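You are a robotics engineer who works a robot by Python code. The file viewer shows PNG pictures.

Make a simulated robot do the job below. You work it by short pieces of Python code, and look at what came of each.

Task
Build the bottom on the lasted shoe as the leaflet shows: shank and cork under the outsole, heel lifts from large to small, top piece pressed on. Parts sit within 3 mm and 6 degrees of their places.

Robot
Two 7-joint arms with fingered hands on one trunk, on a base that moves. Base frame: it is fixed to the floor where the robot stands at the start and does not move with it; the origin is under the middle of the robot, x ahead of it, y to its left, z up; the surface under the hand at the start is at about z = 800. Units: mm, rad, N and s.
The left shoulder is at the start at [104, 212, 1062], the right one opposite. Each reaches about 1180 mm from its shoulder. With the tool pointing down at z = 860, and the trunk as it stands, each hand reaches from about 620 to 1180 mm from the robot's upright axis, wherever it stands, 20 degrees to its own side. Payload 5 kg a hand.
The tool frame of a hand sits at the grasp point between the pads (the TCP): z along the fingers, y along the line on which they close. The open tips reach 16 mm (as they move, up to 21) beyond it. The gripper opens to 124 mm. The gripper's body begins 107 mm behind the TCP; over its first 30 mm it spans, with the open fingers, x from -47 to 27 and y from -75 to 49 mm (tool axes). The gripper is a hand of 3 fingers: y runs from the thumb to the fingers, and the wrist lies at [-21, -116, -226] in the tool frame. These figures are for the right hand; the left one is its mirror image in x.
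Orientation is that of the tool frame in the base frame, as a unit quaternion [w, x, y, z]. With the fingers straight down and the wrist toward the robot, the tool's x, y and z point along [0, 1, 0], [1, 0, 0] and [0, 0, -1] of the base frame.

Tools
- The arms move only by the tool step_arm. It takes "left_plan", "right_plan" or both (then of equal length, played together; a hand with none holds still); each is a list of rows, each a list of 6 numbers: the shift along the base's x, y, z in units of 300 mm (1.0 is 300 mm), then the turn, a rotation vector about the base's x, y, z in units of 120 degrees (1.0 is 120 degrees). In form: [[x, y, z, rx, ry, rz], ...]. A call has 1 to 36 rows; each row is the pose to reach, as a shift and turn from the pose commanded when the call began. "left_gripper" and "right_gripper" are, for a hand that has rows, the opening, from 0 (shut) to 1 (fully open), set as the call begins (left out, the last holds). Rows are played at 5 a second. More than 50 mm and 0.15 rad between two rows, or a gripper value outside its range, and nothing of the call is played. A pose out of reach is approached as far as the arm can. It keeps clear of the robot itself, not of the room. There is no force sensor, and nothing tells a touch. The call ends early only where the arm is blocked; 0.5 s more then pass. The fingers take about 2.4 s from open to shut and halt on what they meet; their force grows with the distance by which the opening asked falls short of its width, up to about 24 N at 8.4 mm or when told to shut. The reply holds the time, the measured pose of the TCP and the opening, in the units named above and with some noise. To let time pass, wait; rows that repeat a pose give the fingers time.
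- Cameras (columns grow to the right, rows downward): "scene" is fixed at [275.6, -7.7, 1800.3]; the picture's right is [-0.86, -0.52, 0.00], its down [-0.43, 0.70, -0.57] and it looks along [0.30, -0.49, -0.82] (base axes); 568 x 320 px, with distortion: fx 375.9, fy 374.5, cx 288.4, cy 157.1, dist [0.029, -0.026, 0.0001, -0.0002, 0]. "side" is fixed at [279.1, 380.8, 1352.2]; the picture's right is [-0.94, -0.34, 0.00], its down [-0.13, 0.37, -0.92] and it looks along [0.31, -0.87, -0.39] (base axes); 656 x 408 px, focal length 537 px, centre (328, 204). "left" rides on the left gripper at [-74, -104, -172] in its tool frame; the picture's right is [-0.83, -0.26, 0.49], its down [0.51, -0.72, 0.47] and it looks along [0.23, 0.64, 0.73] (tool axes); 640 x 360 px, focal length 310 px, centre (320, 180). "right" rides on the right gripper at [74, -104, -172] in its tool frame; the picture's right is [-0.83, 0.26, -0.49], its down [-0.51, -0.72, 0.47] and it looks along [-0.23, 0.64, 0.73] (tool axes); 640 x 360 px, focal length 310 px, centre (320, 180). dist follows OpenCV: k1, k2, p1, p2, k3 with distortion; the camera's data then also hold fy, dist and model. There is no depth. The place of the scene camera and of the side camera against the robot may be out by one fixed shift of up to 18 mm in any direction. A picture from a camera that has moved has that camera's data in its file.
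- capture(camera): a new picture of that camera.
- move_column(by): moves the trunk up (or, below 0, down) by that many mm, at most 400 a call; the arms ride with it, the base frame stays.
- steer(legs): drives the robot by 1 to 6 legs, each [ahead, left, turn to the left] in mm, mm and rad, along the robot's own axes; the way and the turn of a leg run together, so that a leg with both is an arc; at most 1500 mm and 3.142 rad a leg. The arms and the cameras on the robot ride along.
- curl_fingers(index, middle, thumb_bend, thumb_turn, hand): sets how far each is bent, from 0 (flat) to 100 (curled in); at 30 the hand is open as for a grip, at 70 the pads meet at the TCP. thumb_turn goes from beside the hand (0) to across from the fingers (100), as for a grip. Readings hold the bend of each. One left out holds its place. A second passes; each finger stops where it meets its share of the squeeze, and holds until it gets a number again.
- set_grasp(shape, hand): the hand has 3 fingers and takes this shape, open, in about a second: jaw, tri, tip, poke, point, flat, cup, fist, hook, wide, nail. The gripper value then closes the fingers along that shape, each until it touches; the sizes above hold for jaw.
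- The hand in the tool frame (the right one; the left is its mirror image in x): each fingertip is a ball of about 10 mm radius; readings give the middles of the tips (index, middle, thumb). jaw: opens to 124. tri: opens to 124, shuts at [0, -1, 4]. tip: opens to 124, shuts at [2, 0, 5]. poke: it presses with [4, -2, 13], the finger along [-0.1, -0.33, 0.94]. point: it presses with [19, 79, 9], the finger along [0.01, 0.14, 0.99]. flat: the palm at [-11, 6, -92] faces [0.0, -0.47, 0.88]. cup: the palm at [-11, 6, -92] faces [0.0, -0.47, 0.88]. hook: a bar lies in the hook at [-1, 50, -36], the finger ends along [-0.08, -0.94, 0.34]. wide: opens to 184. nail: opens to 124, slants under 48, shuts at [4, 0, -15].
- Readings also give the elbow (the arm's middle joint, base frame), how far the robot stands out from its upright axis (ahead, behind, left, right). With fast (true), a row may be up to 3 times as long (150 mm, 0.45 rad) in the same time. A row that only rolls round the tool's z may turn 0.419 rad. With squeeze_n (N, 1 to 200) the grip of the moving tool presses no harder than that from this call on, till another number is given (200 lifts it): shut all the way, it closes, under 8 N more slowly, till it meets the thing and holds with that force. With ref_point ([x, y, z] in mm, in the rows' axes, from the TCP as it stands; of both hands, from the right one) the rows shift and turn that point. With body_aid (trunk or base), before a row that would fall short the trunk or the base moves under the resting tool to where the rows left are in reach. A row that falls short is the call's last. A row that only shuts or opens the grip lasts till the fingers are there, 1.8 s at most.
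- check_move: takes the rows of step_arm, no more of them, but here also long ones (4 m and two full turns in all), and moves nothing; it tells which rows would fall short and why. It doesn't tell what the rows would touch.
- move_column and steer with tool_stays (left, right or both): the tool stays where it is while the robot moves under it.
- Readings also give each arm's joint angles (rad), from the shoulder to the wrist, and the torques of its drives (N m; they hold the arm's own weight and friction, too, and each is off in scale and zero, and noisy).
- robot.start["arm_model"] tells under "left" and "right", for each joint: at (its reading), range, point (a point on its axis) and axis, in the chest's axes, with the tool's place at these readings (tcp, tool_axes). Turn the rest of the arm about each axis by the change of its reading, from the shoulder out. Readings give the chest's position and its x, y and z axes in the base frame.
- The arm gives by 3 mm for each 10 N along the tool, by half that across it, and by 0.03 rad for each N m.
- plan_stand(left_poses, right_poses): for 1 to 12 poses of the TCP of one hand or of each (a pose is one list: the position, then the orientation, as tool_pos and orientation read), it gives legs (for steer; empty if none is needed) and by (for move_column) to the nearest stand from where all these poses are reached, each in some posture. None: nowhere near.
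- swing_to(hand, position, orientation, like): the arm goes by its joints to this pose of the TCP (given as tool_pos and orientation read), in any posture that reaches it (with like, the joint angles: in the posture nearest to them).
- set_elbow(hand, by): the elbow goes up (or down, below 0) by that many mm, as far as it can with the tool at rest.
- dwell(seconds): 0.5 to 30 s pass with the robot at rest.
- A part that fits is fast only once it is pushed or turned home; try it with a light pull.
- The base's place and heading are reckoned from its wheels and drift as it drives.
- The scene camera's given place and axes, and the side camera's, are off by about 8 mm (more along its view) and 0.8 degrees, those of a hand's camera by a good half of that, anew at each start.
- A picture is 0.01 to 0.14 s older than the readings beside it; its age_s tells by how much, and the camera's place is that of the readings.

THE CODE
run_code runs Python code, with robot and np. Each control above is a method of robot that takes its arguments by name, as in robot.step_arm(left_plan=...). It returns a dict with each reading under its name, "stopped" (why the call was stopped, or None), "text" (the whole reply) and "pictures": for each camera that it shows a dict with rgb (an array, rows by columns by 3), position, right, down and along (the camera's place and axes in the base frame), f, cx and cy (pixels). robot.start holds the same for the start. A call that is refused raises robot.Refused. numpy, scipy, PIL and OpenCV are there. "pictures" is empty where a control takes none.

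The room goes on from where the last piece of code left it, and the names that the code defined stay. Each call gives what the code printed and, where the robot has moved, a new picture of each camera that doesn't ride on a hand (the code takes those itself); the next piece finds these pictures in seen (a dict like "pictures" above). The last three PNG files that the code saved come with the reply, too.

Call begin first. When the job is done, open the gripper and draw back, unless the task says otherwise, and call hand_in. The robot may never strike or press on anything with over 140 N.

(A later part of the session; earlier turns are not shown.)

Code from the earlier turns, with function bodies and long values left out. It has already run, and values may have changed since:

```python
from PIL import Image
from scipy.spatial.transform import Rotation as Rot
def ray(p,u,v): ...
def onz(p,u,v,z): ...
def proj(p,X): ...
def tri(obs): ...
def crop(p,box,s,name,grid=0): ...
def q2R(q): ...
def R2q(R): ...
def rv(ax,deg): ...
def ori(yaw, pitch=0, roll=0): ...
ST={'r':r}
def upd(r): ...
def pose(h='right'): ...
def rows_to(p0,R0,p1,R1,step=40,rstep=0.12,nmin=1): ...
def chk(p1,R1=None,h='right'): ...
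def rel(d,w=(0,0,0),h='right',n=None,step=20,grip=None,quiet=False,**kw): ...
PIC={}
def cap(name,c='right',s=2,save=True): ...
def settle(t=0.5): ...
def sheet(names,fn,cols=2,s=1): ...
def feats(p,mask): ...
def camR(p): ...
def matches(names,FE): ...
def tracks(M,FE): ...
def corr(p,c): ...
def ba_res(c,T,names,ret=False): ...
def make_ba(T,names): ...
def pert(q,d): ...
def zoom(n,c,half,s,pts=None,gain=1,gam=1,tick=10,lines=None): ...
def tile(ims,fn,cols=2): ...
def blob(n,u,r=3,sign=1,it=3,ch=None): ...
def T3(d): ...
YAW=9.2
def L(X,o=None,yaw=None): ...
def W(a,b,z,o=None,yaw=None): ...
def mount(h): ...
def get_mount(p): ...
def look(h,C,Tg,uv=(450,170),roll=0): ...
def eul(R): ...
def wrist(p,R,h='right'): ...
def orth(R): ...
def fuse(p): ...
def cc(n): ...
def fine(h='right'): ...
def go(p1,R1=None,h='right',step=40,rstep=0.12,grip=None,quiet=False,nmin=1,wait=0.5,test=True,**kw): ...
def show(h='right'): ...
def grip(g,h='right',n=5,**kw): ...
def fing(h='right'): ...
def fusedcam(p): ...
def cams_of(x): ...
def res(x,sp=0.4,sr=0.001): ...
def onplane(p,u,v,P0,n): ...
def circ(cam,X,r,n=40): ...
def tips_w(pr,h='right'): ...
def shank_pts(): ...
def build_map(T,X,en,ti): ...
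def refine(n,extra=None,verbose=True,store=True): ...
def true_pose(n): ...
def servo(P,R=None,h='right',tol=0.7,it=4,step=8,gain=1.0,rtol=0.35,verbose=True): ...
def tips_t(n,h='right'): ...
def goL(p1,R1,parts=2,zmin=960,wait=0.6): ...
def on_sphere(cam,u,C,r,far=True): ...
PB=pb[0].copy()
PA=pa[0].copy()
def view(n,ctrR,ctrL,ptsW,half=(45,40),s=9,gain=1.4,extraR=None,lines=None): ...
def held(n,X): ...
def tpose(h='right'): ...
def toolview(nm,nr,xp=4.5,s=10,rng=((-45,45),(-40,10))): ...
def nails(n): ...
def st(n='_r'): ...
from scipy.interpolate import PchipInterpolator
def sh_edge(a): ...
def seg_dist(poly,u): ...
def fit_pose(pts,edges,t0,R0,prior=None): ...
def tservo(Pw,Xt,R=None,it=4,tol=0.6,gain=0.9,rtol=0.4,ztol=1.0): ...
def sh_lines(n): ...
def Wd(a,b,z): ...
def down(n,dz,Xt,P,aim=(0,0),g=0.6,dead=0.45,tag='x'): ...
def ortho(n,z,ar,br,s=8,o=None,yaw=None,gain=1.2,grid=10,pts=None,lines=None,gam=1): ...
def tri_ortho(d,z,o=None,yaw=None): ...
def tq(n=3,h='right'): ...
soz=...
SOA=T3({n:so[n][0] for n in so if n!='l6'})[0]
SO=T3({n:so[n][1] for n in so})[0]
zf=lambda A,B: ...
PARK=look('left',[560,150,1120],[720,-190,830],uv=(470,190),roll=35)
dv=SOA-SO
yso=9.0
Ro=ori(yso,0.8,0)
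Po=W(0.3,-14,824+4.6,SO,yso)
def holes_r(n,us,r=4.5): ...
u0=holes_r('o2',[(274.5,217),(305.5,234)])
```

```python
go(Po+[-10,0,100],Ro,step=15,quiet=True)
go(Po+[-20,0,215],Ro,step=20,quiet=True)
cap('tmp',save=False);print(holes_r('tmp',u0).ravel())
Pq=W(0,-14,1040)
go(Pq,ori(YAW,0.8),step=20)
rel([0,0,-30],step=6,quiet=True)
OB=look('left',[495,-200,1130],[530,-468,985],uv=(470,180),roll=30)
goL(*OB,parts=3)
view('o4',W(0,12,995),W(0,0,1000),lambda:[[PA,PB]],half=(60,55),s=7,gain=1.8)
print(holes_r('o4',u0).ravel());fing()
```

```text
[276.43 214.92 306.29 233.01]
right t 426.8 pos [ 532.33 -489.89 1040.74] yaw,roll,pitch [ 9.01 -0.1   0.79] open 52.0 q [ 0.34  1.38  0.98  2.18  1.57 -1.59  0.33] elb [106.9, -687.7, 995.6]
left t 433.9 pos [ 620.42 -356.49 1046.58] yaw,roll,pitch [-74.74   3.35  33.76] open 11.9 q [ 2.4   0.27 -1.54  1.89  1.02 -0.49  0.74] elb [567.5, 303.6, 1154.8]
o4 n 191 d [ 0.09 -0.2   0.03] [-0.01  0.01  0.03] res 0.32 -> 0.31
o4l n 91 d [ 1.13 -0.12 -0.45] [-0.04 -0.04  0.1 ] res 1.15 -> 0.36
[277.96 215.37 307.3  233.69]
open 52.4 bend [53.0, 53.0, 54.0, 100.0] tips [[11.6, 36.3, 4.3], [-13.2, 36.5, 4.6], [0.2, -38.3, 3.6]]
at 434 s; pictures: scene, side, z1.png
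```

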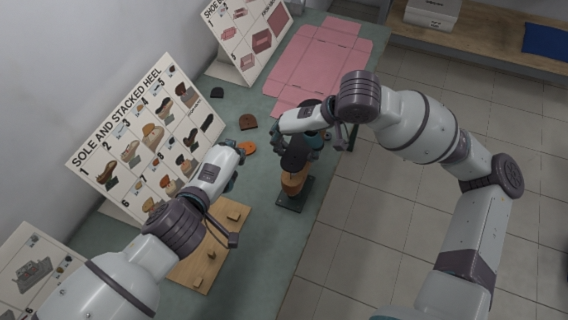

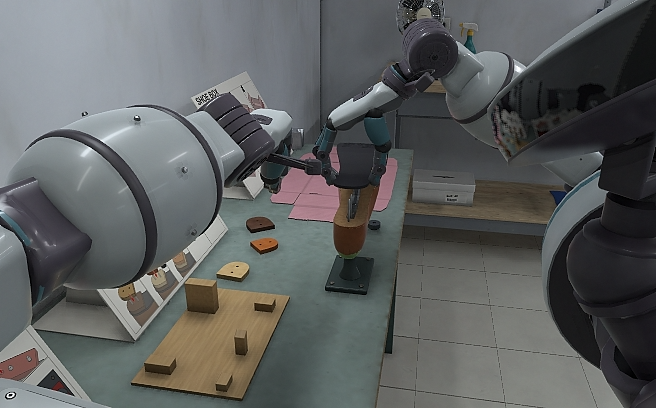

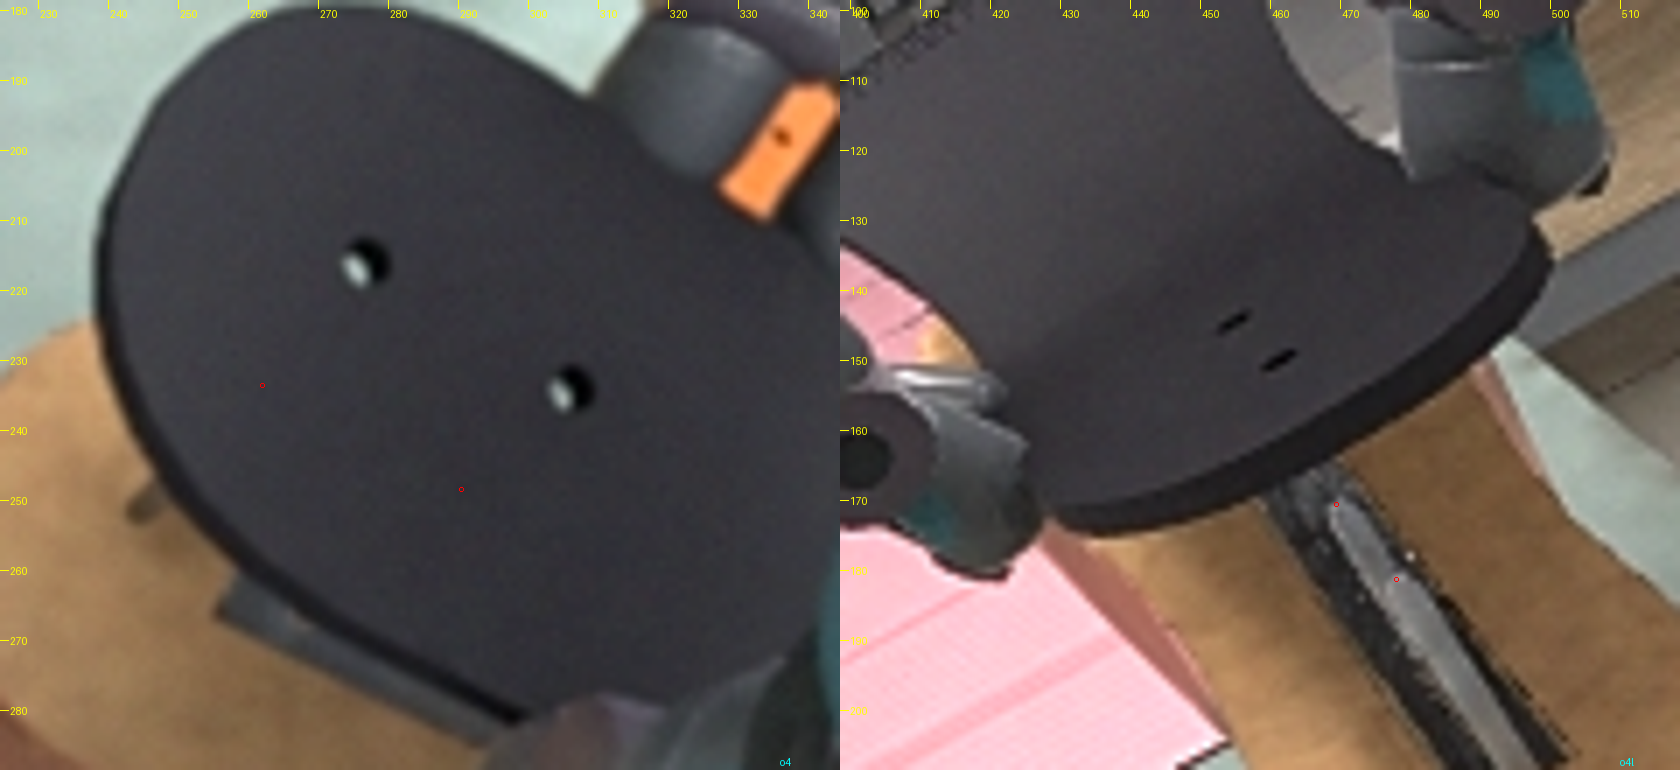

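```python
hA=T3({'o4':(276.9,216),'o4l':blob('o4l',(461.3,149.9),3.2,-1)});hB=T3({'o4':(306.2,234),'o4l':blob('o4l',(454.9,144.4),3.2,-1)})
print(L(hA[0]),hA[1],L(hB[0]),hB[1],L(PA),L(PB))
OB3=look('left',[330,-310,1075],[530,-468,985],uv=(470,180),roll=25)
goL(*OB3,parts=3)
view('o5',W(0,12,995),W(0,0,995),lambda:[[PA,PB],[hA[0],hB[0]]],half=(55,45),s=8,gain=1.8)
Image.fromarray(PIC['o5l']['rgb']).resize((1280,720),Image.BICUBIC).save('z2.png')
```

```text
[  -1.82   26.37 1013.29] [0.13, 0.13] [  -1.23    2.58 1010.42] [0.1, 0.1] [  0.03  24.03 979.96] [  0.     0.   980.12]
left t 438.0 pos [ 530.36 -337.8  1015.26] yaw,roll,pitch [-28.28  -2.68  42.  ] open 11.9 q [ 2.18 -0.03 -1.46  2.21  0.21 -1.76  1.54] elb [577.5, 162.4, 1054.2]
o5 n 205 d [ 0.06 -0.54  0.12] [0.01 0.02 0.05] res 0.3 -> 0.3
o5l n 84 d [ 0.07  0.21 -0.3 ] [ 0.05  0.06 -0.  ] res 0.68 -> 0.34
at 438 s; pictures: scene, side, z1.png, z2.png
```

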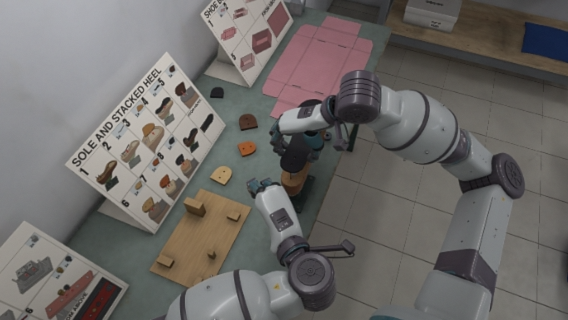

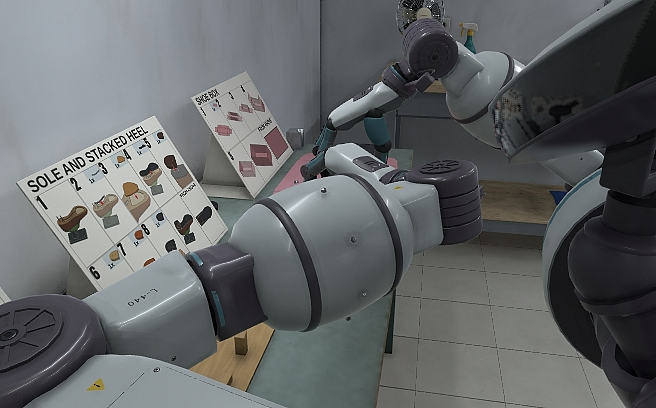

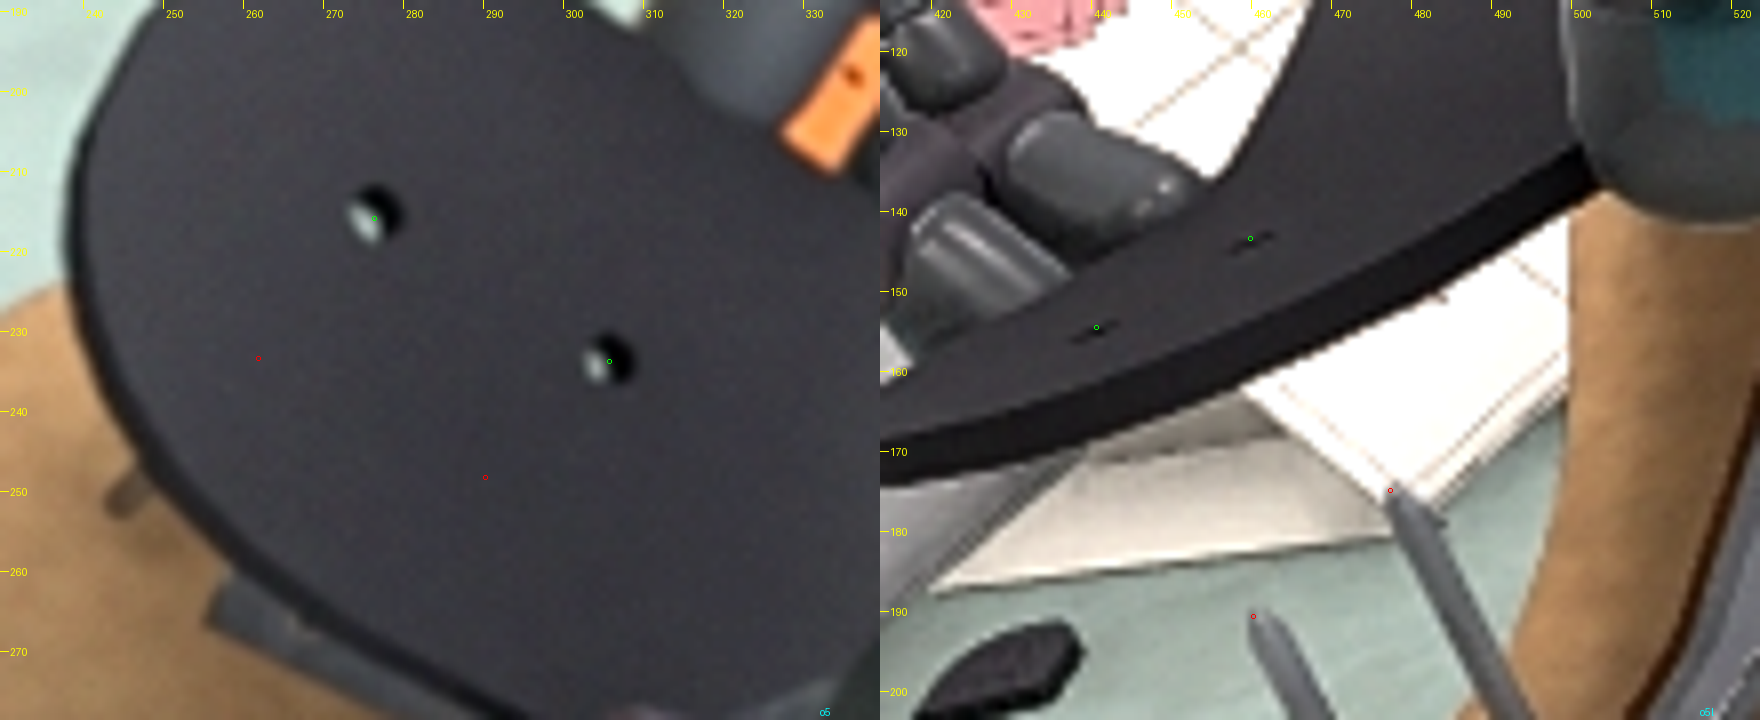

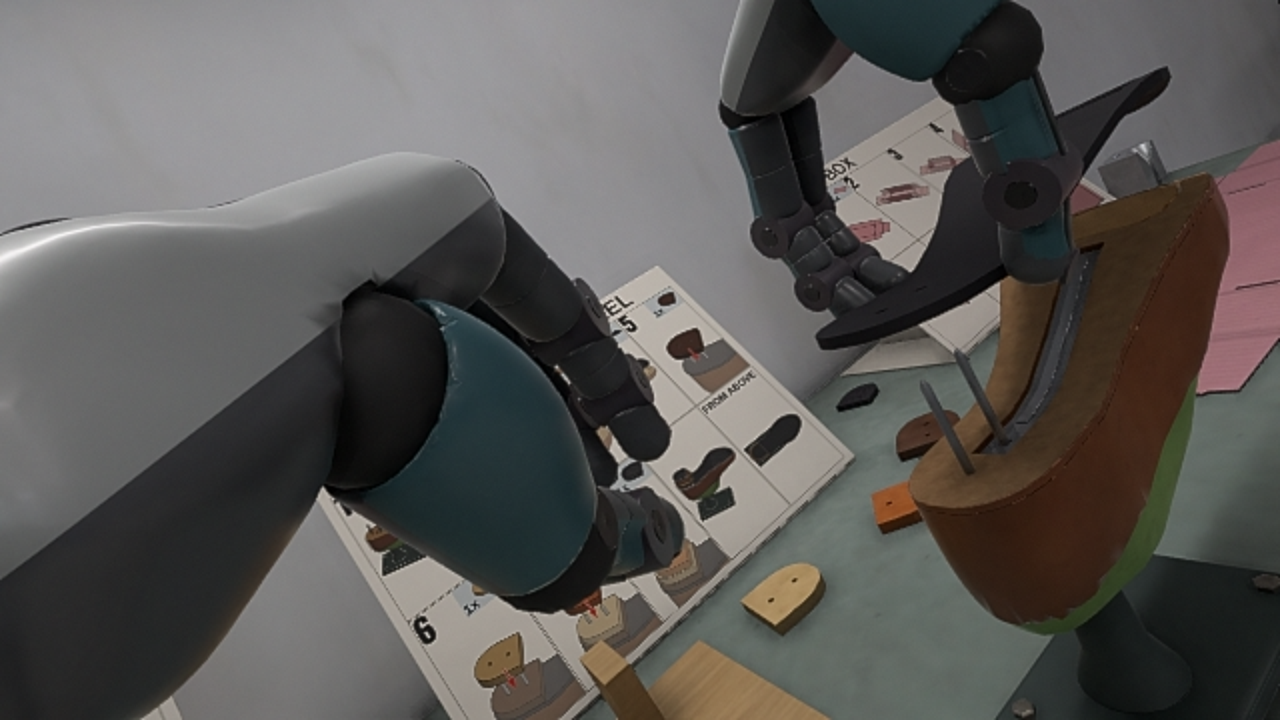

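```python
uA=blob('o5l',(440.3,155),3.5,-1);uB=blob('o5l',(459.8,143.9),3.5,-1)
hA=T3({'o5':(276.6,215.5),'o5l':uA,'o4l':blob('o4l',(461.3,149.9),3.2,-1)});hB=T3({'o5':(306.0,233.6),'o5l':uB,'o4l':blob('o4l',(454.9,144.4),3.2,-1)})
print(L(hA[0]),hA[1],L(hB[0]),hB[1])
# outline model of the sole (top edge), from the rectified pictures
ob=np.array([47,45,41,35,27,15,0,-20,-35,-48,-60,-70,-80,-92,-110,-130,-152,-170,-185,-194,-198.5])
oF=np.array([4,12,19,24.5,28.5,30.3,30.3,29.7,28.7,28.3,29.5,31.5,34.5,39,43,44.3,42,36,26,16,8])
oN=-np.array([4,12,19,24.5,28.5,30.3,30.3,29.7,28.5,28.8,30.5,32.5,35,38.5,42,41.5,35.5,27,17,7,0])
def so_edge(side,dz=0):
    bb=np.linspace(47,-198.5,200);aa=PchipInterpolator(ob[::-1],(oF if side>0 else oN)[::-1])(bb);return np.c_[aa,bb,soz(bb)+dz]
def so_lines(t,R): return [t+so_edge(1)@R.T,t+so_edge(-1)@R.T,t+so_edge(-1,-4)@R.T]
dv=hA[0]-hB[0];y_=np.degrees(np.arctan2(dv[1],dv[0]))-90;tl=np.degrees(np.arcsin(dv[2]/24));print(y_,tl)
Rso=rv([0,0,1],y_)@rv([1,0,0],tl)
tile([zoom('o5l',(500,105),(100,85),4,gain=1.8,lines=[proj(cc('o5l'),l) for l in so_lines(hB[0],Rso)]),zoom('o4l',(440,105),(100,85),4,gain=1.8,lines=[proj(cc('o4l'),l) for l in so_lines(hB[0],Rso)])],'z1.png',2)
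```

```text
[  -1.68   26.48 1013.15] [0.24, 0.28, 0.25] [  -1.14    2.47 1010.2 ] [0.22, 0.23, 0.2]
10.49237241496877 7.063538401379044
at 438 s; pictures: z1.png
```

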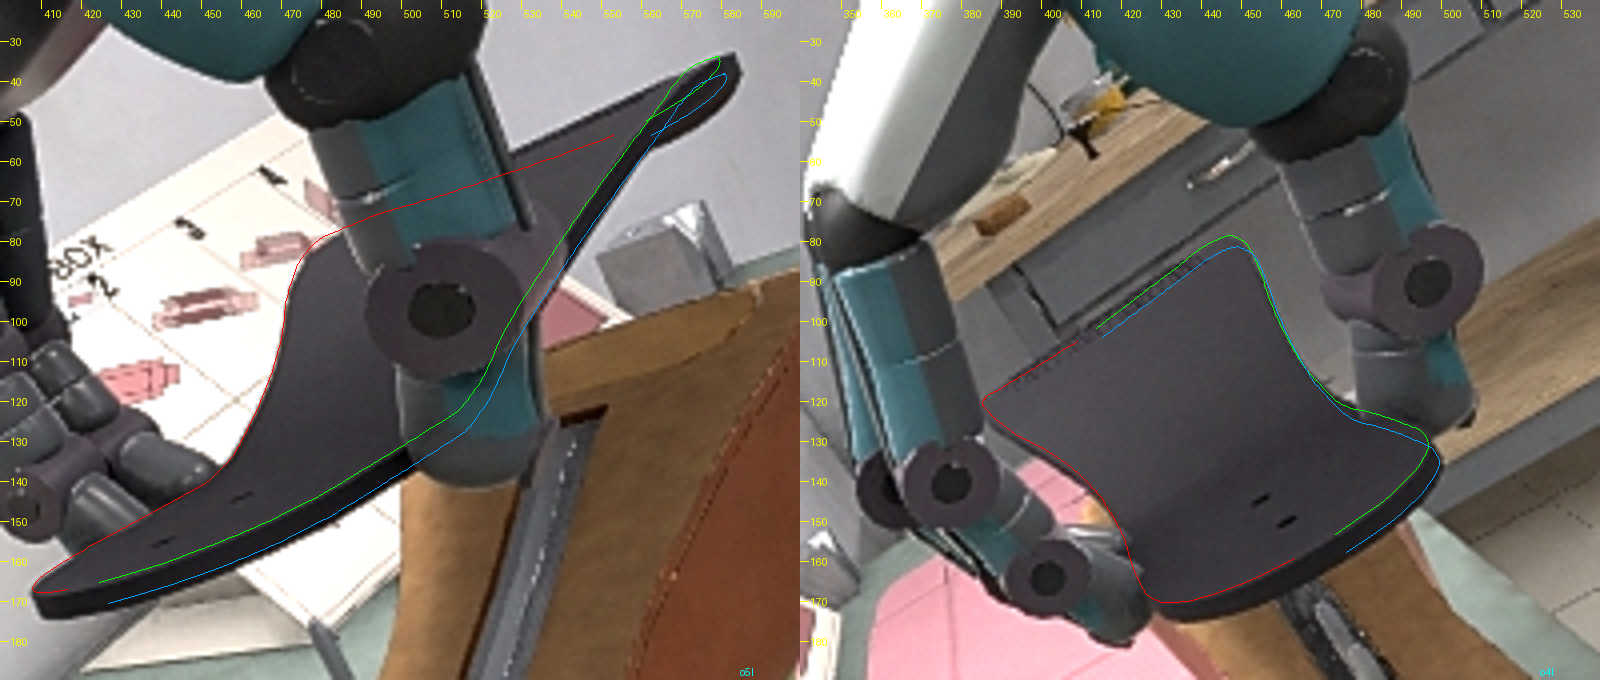

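```python
tp,tR=true_pose('o5');hB_t=tR.T@(hB[0]-tp);hA_t=tR.T@(hA[0]-tp);mid_t=(hA_t+hB_t)/2
Rso=rv([0,0,1],10.0)@rv([1,0,0],6.7);Rso_t=tR.T@Rso
PM=(PA+PB)/2
Rt1=rv([0,0,1],YAW)@Rso_t.T;print(eul(Rt1))
go(PM+[0,0,22]-Rt1@mid_t,Rt1,step=4,rstep=0.025,quiet=True)
rel([0,0,-5],step=2,quiet=True);settle(0.5)
tservo(PM+[0,0,14],mid_t,Rt1,it=2,gain=0.8,ztol=1.5)
def sl(n):
    t,R=true_pose(n);return so_lines(t+R@hB_t,R@Rso_t)
view('o6',W(0,12,990),W(0,0,990),lambda:[[PA,PB],held('o6',[hA_t,hB_t])],half=(50,42),s=9,gain=1.8)
zoom('o6l',(500,115),(100,85),4,gain=1.8,lines=[proj(cc('o6l'),l) for l in sl('o6')]).save('z2.png')
```

```text
[ 8.27 -6.72  0.86]
 err(a,b,z) [ 0.86  1.46 -2.75] [ 0.1   0.03 -0.32]
 err(a,b,z) [-0.21 -0.02 -1.15] [ 0.13 -0.02 -0.3 ]
o6 n 205 d [-0.26 -0.69 -0.33] [-0.08  0.05  0.03] res 0.87 -> 0.32
o6l n 75 d [ 0.16  0.34 -0.46] [ 0.03  0.07 -0.  ] res 0.77 -> 0.28
at 443 s; pictures: scene, side, z1.png, z2.png
```

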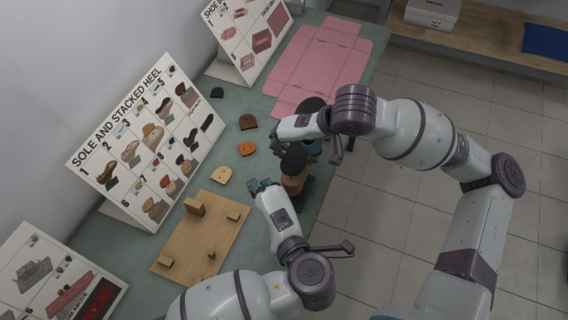

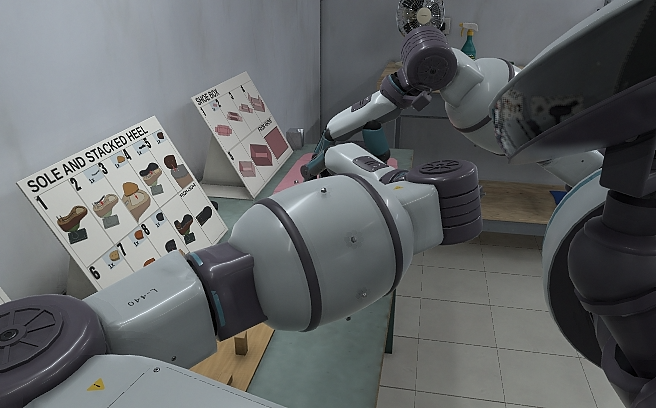

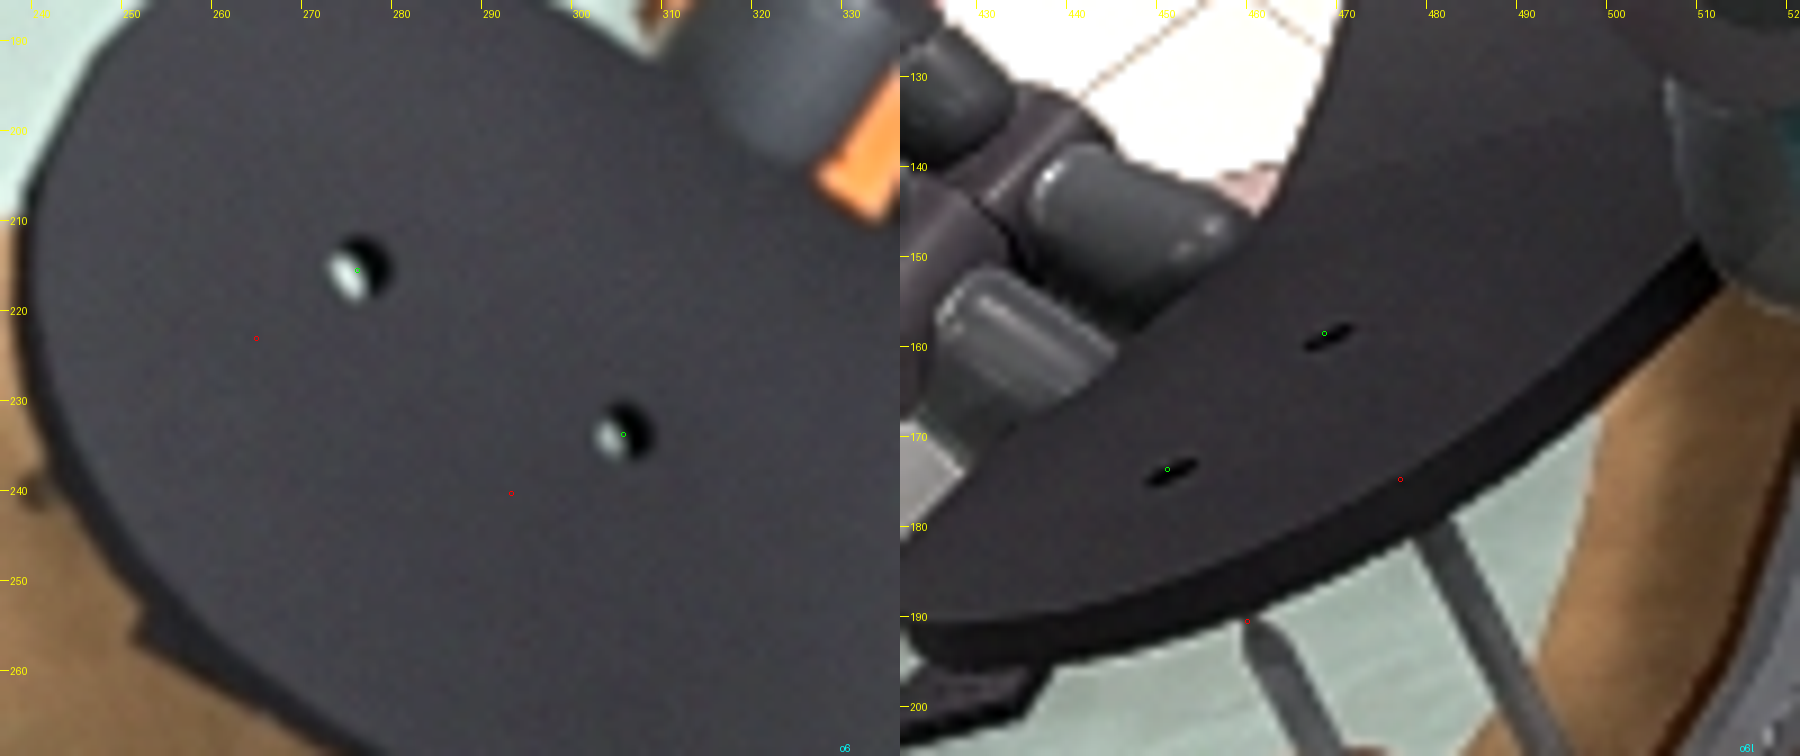

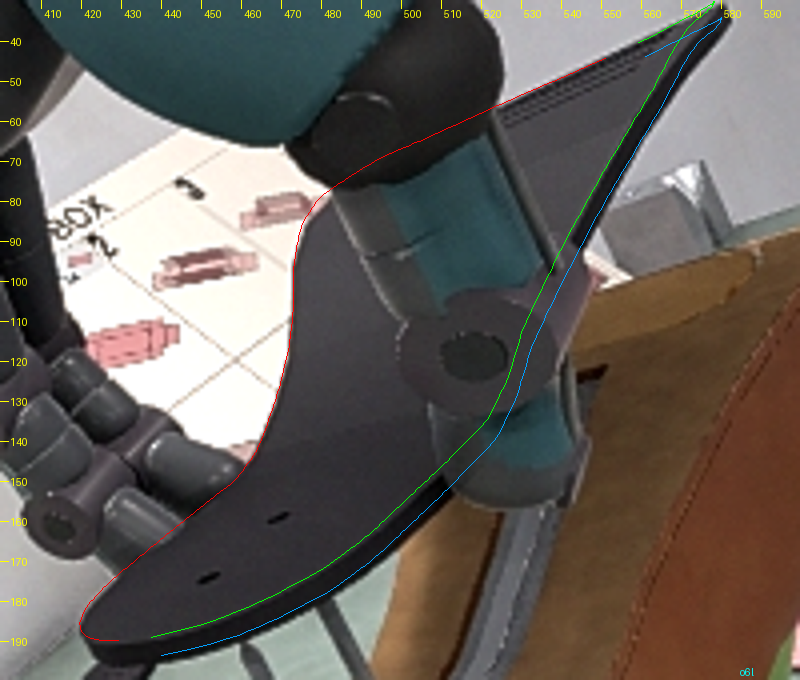

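```python
ms=down(3,2.8,mid_t,PM,np.array([0.,0.]),tag='o7',g=0.7,dead=0.3)
ms2=down(2,2.0,mid_t,PM,np.array([0.,0.]),tag='o8',g=0.6,dead=0.35)
tile([zoom(n,(291,225),(28,20),10,pts=[proj(cc(n),[PA,PB]),proj(cc(n),held(n,[hA_t,hB_t]))],gain=2) for n in ms[1:]+ms2],'z1.png',2)
```

```text
o7_0 [ 0.09 -0.28 11.14] open 52.3 tq [-0.16 -0.46  1.64  0.06]
o7_1 [1.12 0.69 9.17] open 52.2 tq [-0.34 -0.48  1.72  0.26]
o7_2 [-0.05 -0.21  6.45] open 52.5 tq [-0.59 -0.59  1.44  0.37]
o8_0 [-0.03 -0.41  5.05] open 52.5 tq [ 0.08 -0.36  1.62  0.21]
o8_1 [-0.9  -0.13  2.66] open 52.5 tq [ 0.4  -0.12  0.85  0.19]
at 448 s; pictures: scene, side, z1.png
```

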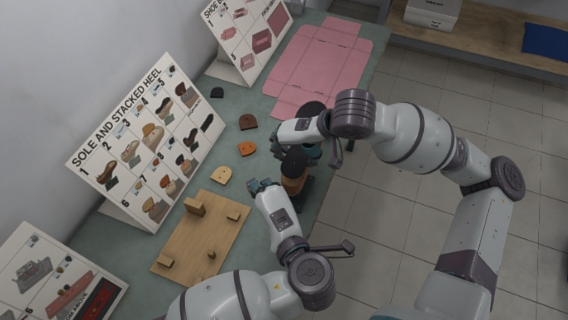

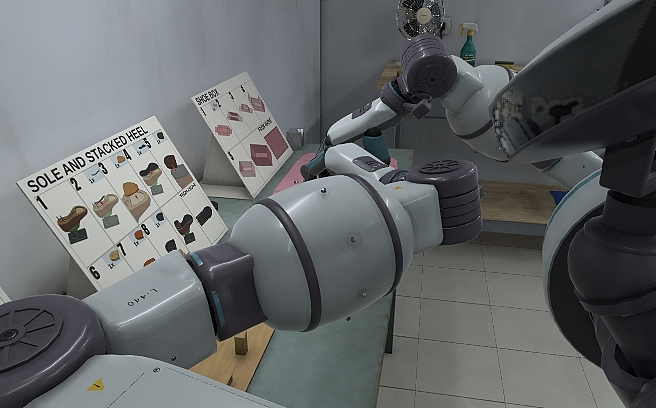

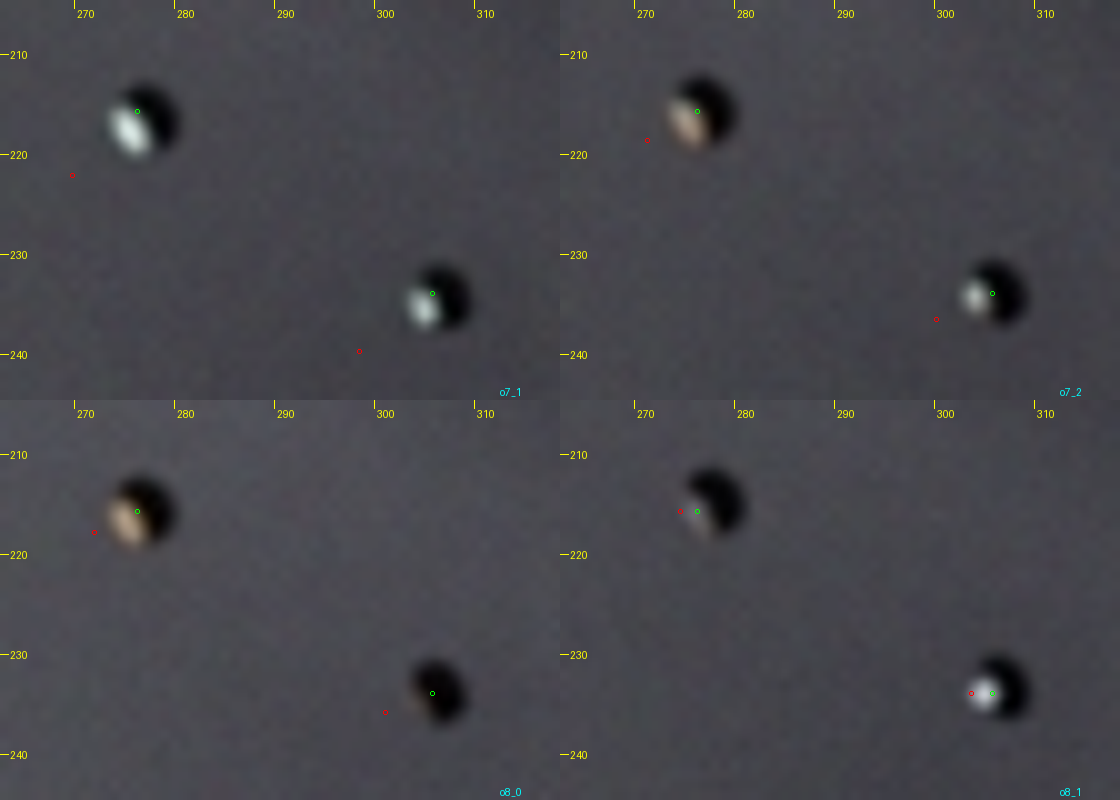

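```python
ims=[]
def look_r(n,P=None,Xt=None,Hs=None,c=(291,225),half=(28,20),gain=2):
    cap(n,save=False);refine(n,verbose=False)
    print(n,L(held(n,Xt))-L(P),'open',ST['r']['right_opening'],'tq',np.array(ST['r']['right_joint torques'])[[3,4,5,6]])
    return zoom(n,c,half,10,pts=[proj(cc(n),[PA,PB]),proj(cc(n),held(n,Hs))],gain=gain)
rel(Wd(1.1,0.2,0),quiet=True);settle(0.6);ims.append(look_r('o9',PM,mid_t,[hA_t,hB_t]))
rel(Wd(0,0,-1.5),quiet=True);settle(0.6);ims.append(look_r('o10',PM,mid_t,[hA_t,hB_t]))
tile(ims,'z1.png',2)
```

```text
o9 [0.44 0.89 2.83] open 52.5 tq [1.15 0.22 2.   0.34]
o10 [0.59 0.48 0.96] open 52.5 tq [ 0.94 -0.12  1.61  0.41]
at 450 s; pictures: scene, side, z1.png
```

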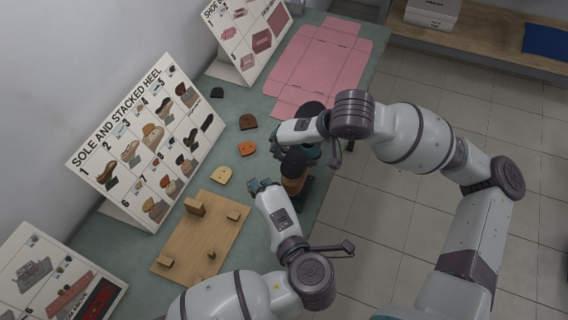

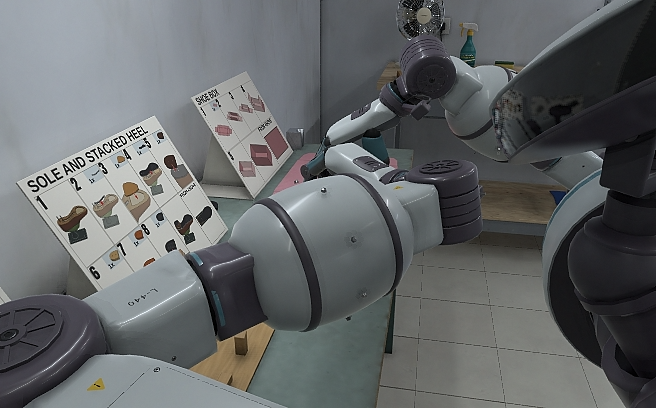

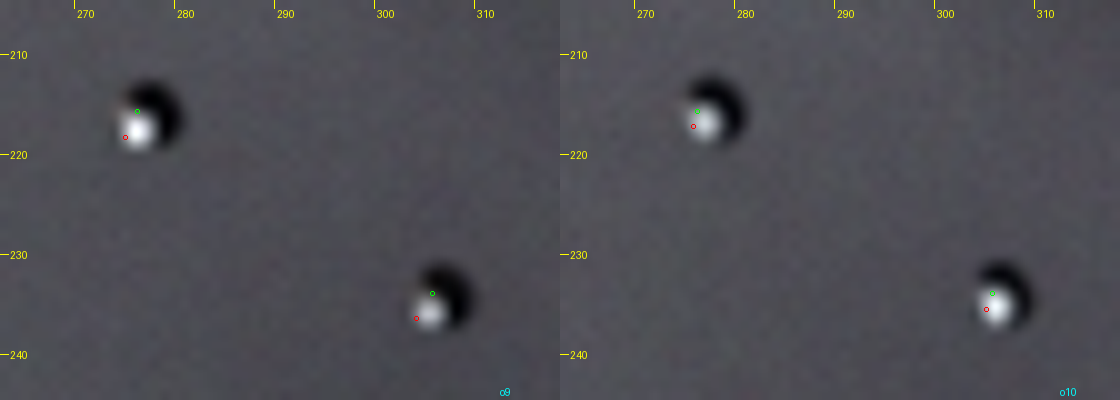

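```python
def slide(zgoal,Xt,P,aim=(0,0),dz=3.0,tag='x',T6=None,lim=1.3,g=0.5,dead=0.4,nmax=20):
    out=[];aim=np.array(aim)
    if T6 is None:T6=ST['r']['right_joint torques'][5]
    for k in range(nmax):
        t,R=st();e3=L(t+R@Xt)-L(P);e=e3[:2]-aim
        if e3[2]<zgoal+0.6: break
        c=-g*np.where(np.abs(e)>dead,e,0);d=min(dz,e3[2]-zgoal)
        rel(Wd(c[0],c[1],-d),n=max(1,int(d/1.4)),quiet=True);settle(0.5)
        m='%s_%d'%(tag,k);cap(m,save=False);refine(m,verbose=False);tq_=np.array(ST['r']['right_joint torques'])
        print(m,L(held(m,Xt))-L(P),'open',ST['r']['right_opening'],'tq',tq_[[3,4,5,6]]);out.append(m)
        if T6-tq_[5]>lim: print('force');break
    return out
ms=slide(-18,mid_t,PM,(0.2,0.2),tag='o11',T6=1.6)
view('o12',W(0,12,970),W(0,0,970),lambda:[[PA,PB],held('o12',[hA_t,hB_t])],half=(50,42),s=9,gain=1.8)
zoom('o12l',(510,140),(100,85),4,gain=1.8,lines=[proj(cc('o12l'),l) for l in sl('o12')]).save('z2.png')
```

```text
o11_0 [ 0.63  0.51 -2.17] open 52.5 tq [-0.39 -0.38  1.86  0.29]
o11_1 [ 1.31  0.12 -3.1 ] open 52.5 tq [-1.02 -1.09  2.24  0.07]
o11_2 [ 0.77  0.39 -9.12] open 52.5 tq [1.2  0.14 1.72 0.33]
o11_3 [  0.69   0.32 -11.14] open 52.5 tq [-0.59 -0.48  1.52  0.22]
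o11_4 [  0.43   0.35 -13.59] open 52.5 tq [0.17 0.44 1.7  0.18]
o11_5 [  0.37  -0.36 -17.92] open 52.5 tq [ 0.21 -0.3   1.72  0.1 ]
o12 n 170 d [ 0.32 -0.15  0.01] [-0.03 -0.   -0.03] res 0.5 -> 0.34
o12l n 69 d [ 0.13  0.18 -0.43] [0.03 0.07 0.01] res 0.75 -> 0.33
at 458 s; pictures: scene, side, z1.png, z2.png
```

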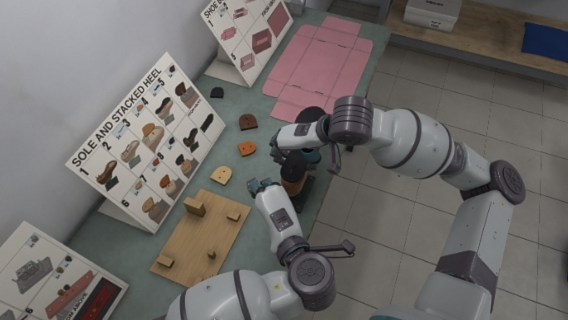

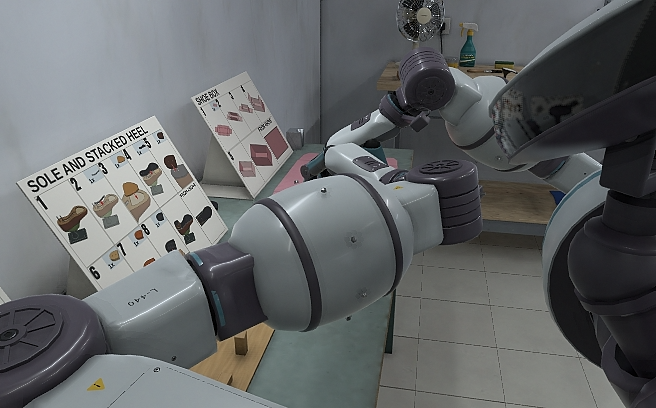

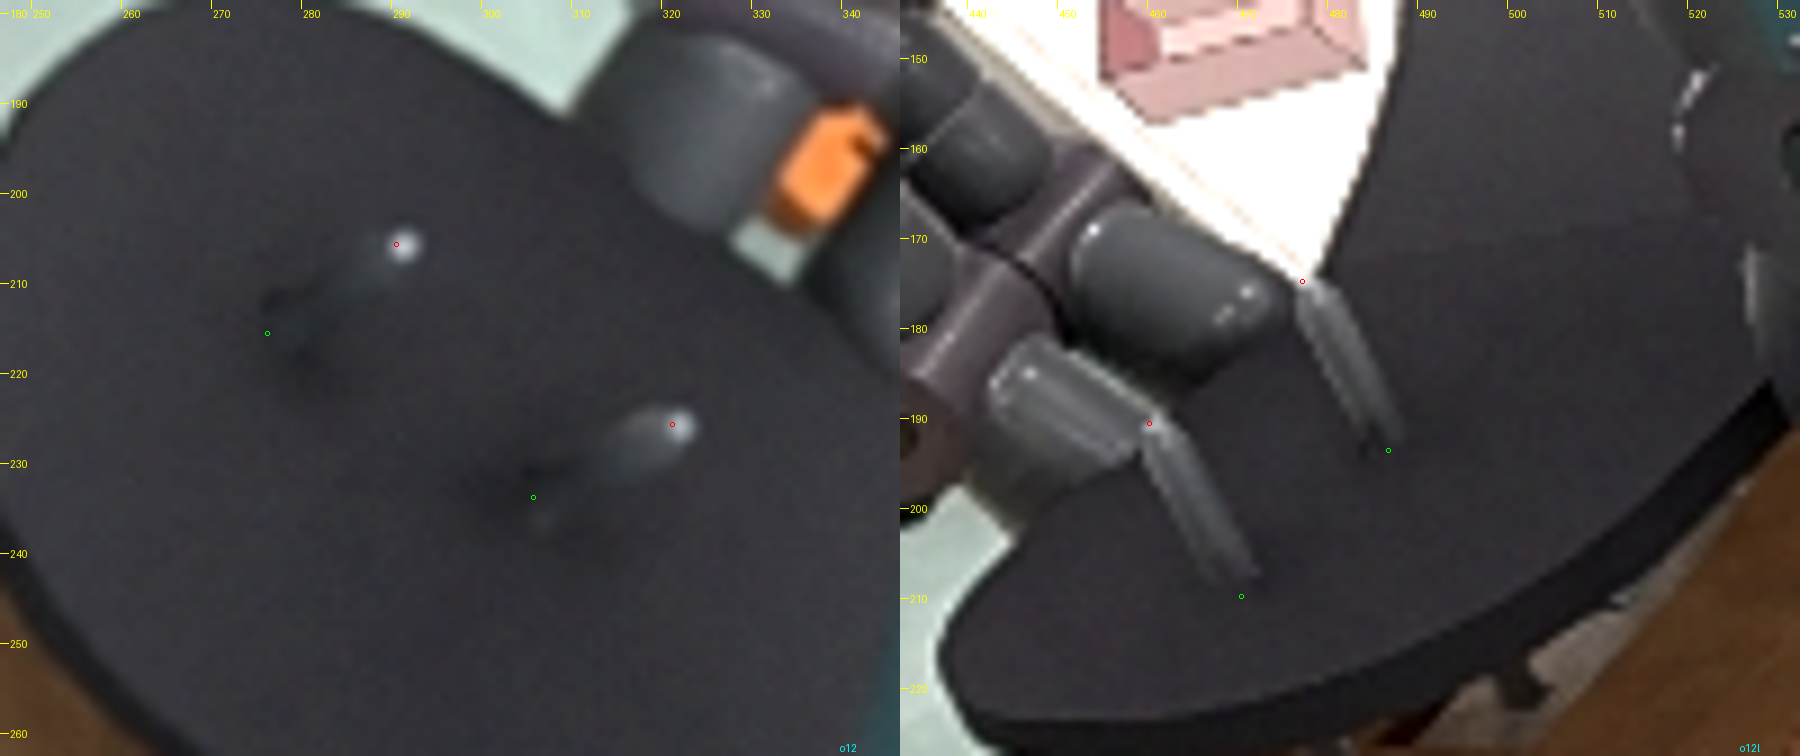

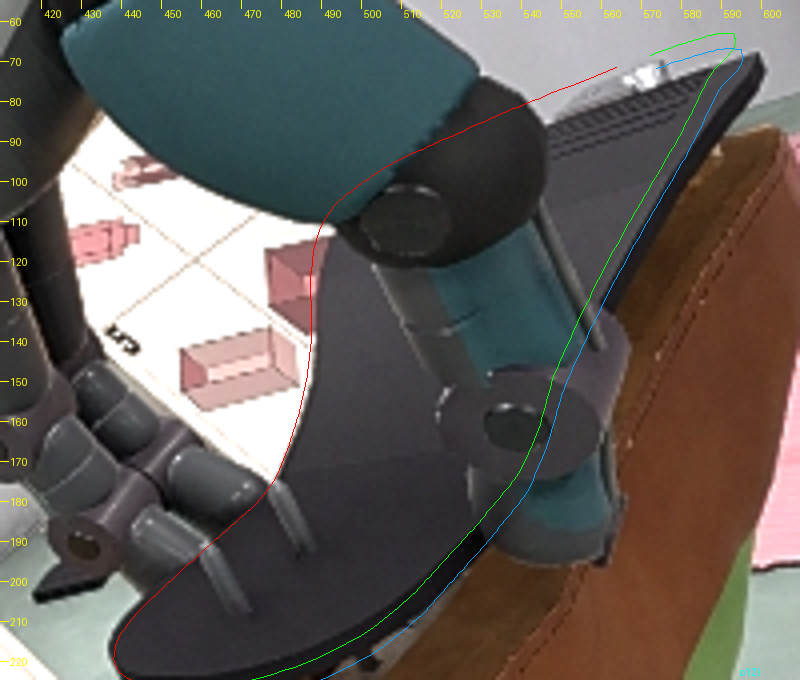

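```python
def turn_about(Xt,wdeg_local,d=(0,0,0),n=3):
    t,R=st();w=Wd(*wdeg_local);Q=Rot.from_rotvec(np.radians(w)).as_matrix()
    rel(np.array(d)-(Q@R@Xt-R@Xt),w,n=n,quiet=True);settle(0.5)
tp,tR=true_pose('o12')
Rso_t=tR.T@rv(Wd(1,0,0),3.2)@tR@Rso_t
mid_t=mid_t+[0,0,-1.2];hA_t=hA_t+[0,0,-1.8];hB_t=hB_t+[0,0,-0.6]
turn_about(mid_t,(-3.2,0,0))
ms=slide(-32,mid_t,PM,(0.3,0.1),tag='o13',T6=1.7)
view('o14',W(0,12,960),W(0,0,960),lambda:[[PA,PB],held('o14',[hA_t,hB_t])],half=(50,42),s=9,gain=1.8)
zoom('o14l',(525,160),(105,95),4,gain=1.8,lines=[proj(cc('o14l'),l) for l in sl('o14')]).save('z2.png')
```

```text
o13_0 [  0.82   0.51 -17.93] open 52.5 tq [ 0.23 -0.74  1.56  0.06]
o13_1 [  0.96   0.19 -21.32] open 52.5 tq [ 0.43 -0.46  1.62  0.34]
o13_2 [  0.2   -0.43 -25.32] open 52.5 tq [ 0.98 -0.41  1.43  0.  ]
o13_3 [  0.29   0.29 -27.87] open 52.5 tq [-0.42 -0.61  1.63  0.  ]
o13_4 [  0.22   0.47 -31.08] open 52.5 tq [ 0.82 -0.56  1.59  0.03]
o13_5 [  0.19  -0.22 -32.67] open 52.5 tq [ 1.67 -0.47  1.57  0.01]
o14 n 144 d [ 0.29  0.24 -0.18] [ 0.03  0.03 -0.01] res 0.44 -> 0.34
o14l n 76 d [-0.03  0.16 -0.49] [0.03 0.06 0.02] res 0.78 -> 0.35
at 466 s; pictures: scene, side, z1.png, z2.png
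```

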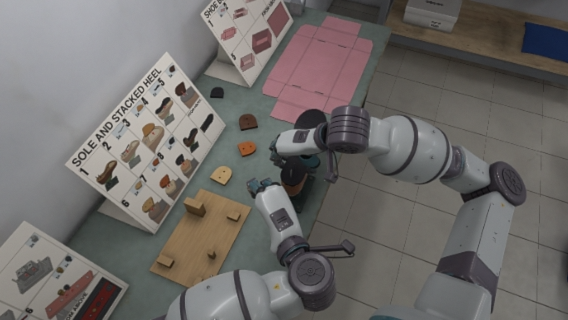

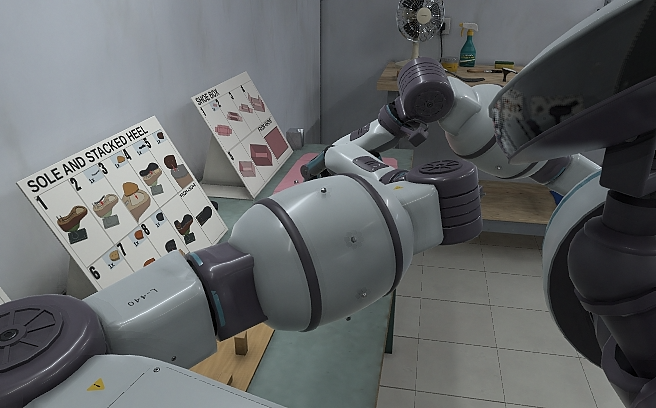

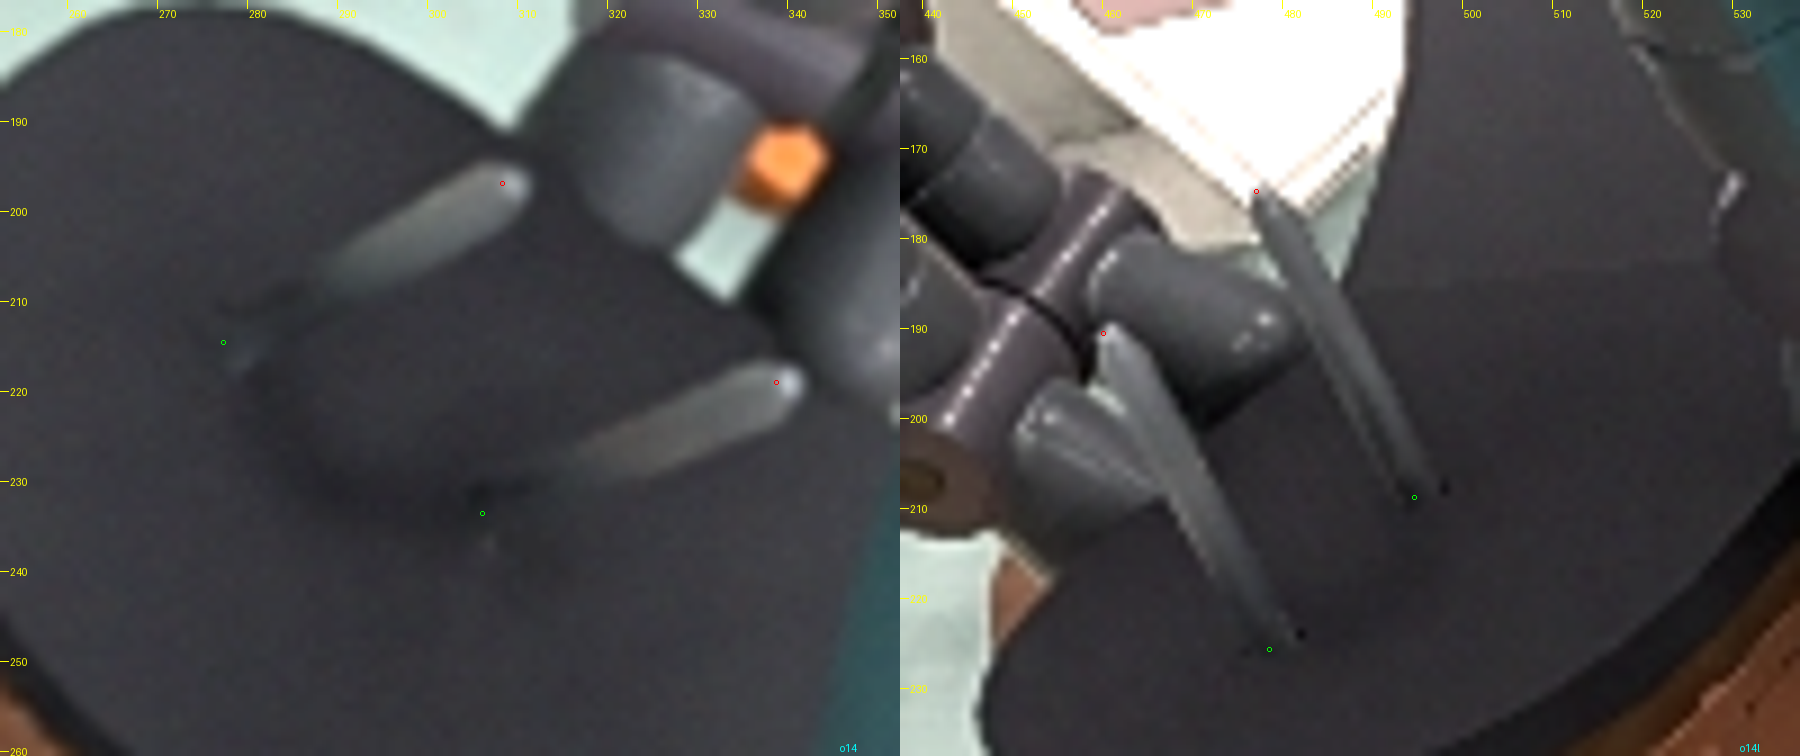

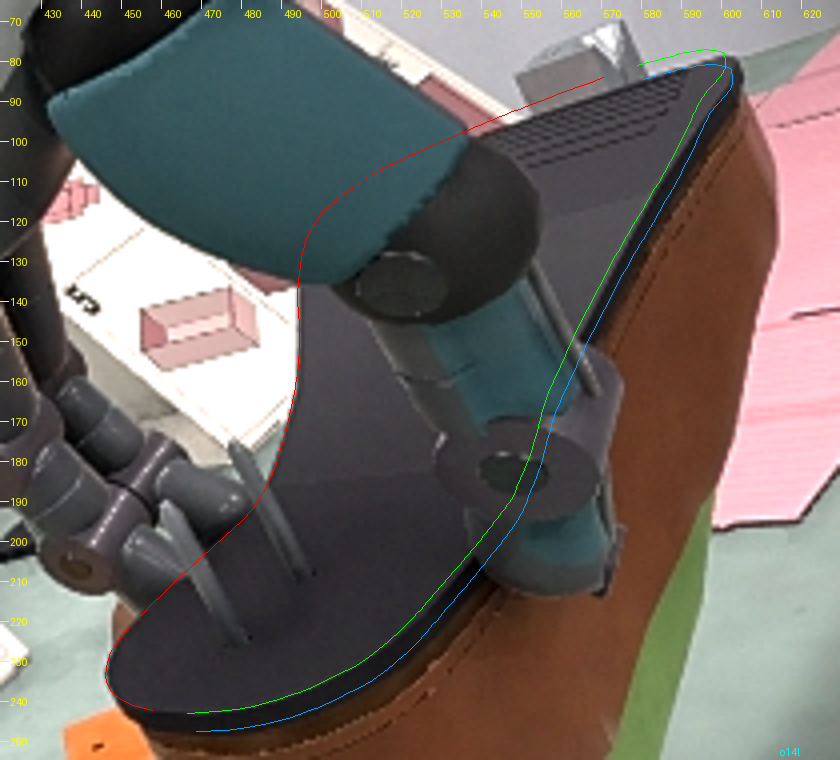

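```python
ms=slide(-41,mid_t,PM,(0.2,0.0),dz=1.8,tag='o15',T6=1.6,lim=1.2,nmax=8)
cap('o16',save=False);refine('o16');cap('o16l','left',save=False);refine('o16l')
Rid=rv([0,0,1],YAW)
zoom('o16l',(525,165),(105,95),5,gain=1.8,lines=[proj(cc('o16l'),l) for l in so_lines(W(0,0,942),Rid)]).save('z2.png')
```

```text
o15_0 [ -0.02  -0.26 -33.32] open 52.5 tq [ 0.99 -0.5   1.31 -0.07]
o15_1 [  0.12   0.83 -35.47] open 52.5 tq [3.43 0.35 1.05 0.14]
o15_2 [  0.04   0.55 -36.87] open 52.5 tq [-0.15 -0.13  1.35  0.22]
o15_3 [ -0.     0.7  -37.93] open 52.1 tq [1.15 0.4  0.87 0.24]
o15_4 [ -0.51   0.36 -37.8 ] open 51.9 tq [0.33 0.48 0.51 0.11]
o15_5 [ -0.93   0.52 -38.12] open 51.9 tq [ 1.35  0.77 -0.4   0.05]
force
o16 n 132 d [ 0.32 -0.25 -0.03] [-0.01 -0.   -0.02] res 0.45 -> 0.33
o16l n 80 d [-0.11  0.32 -0.74] [0.04 0.03 0.02] res 0.82 -> 0.33
at 473 s; pictures: scene, side, z2.png
```

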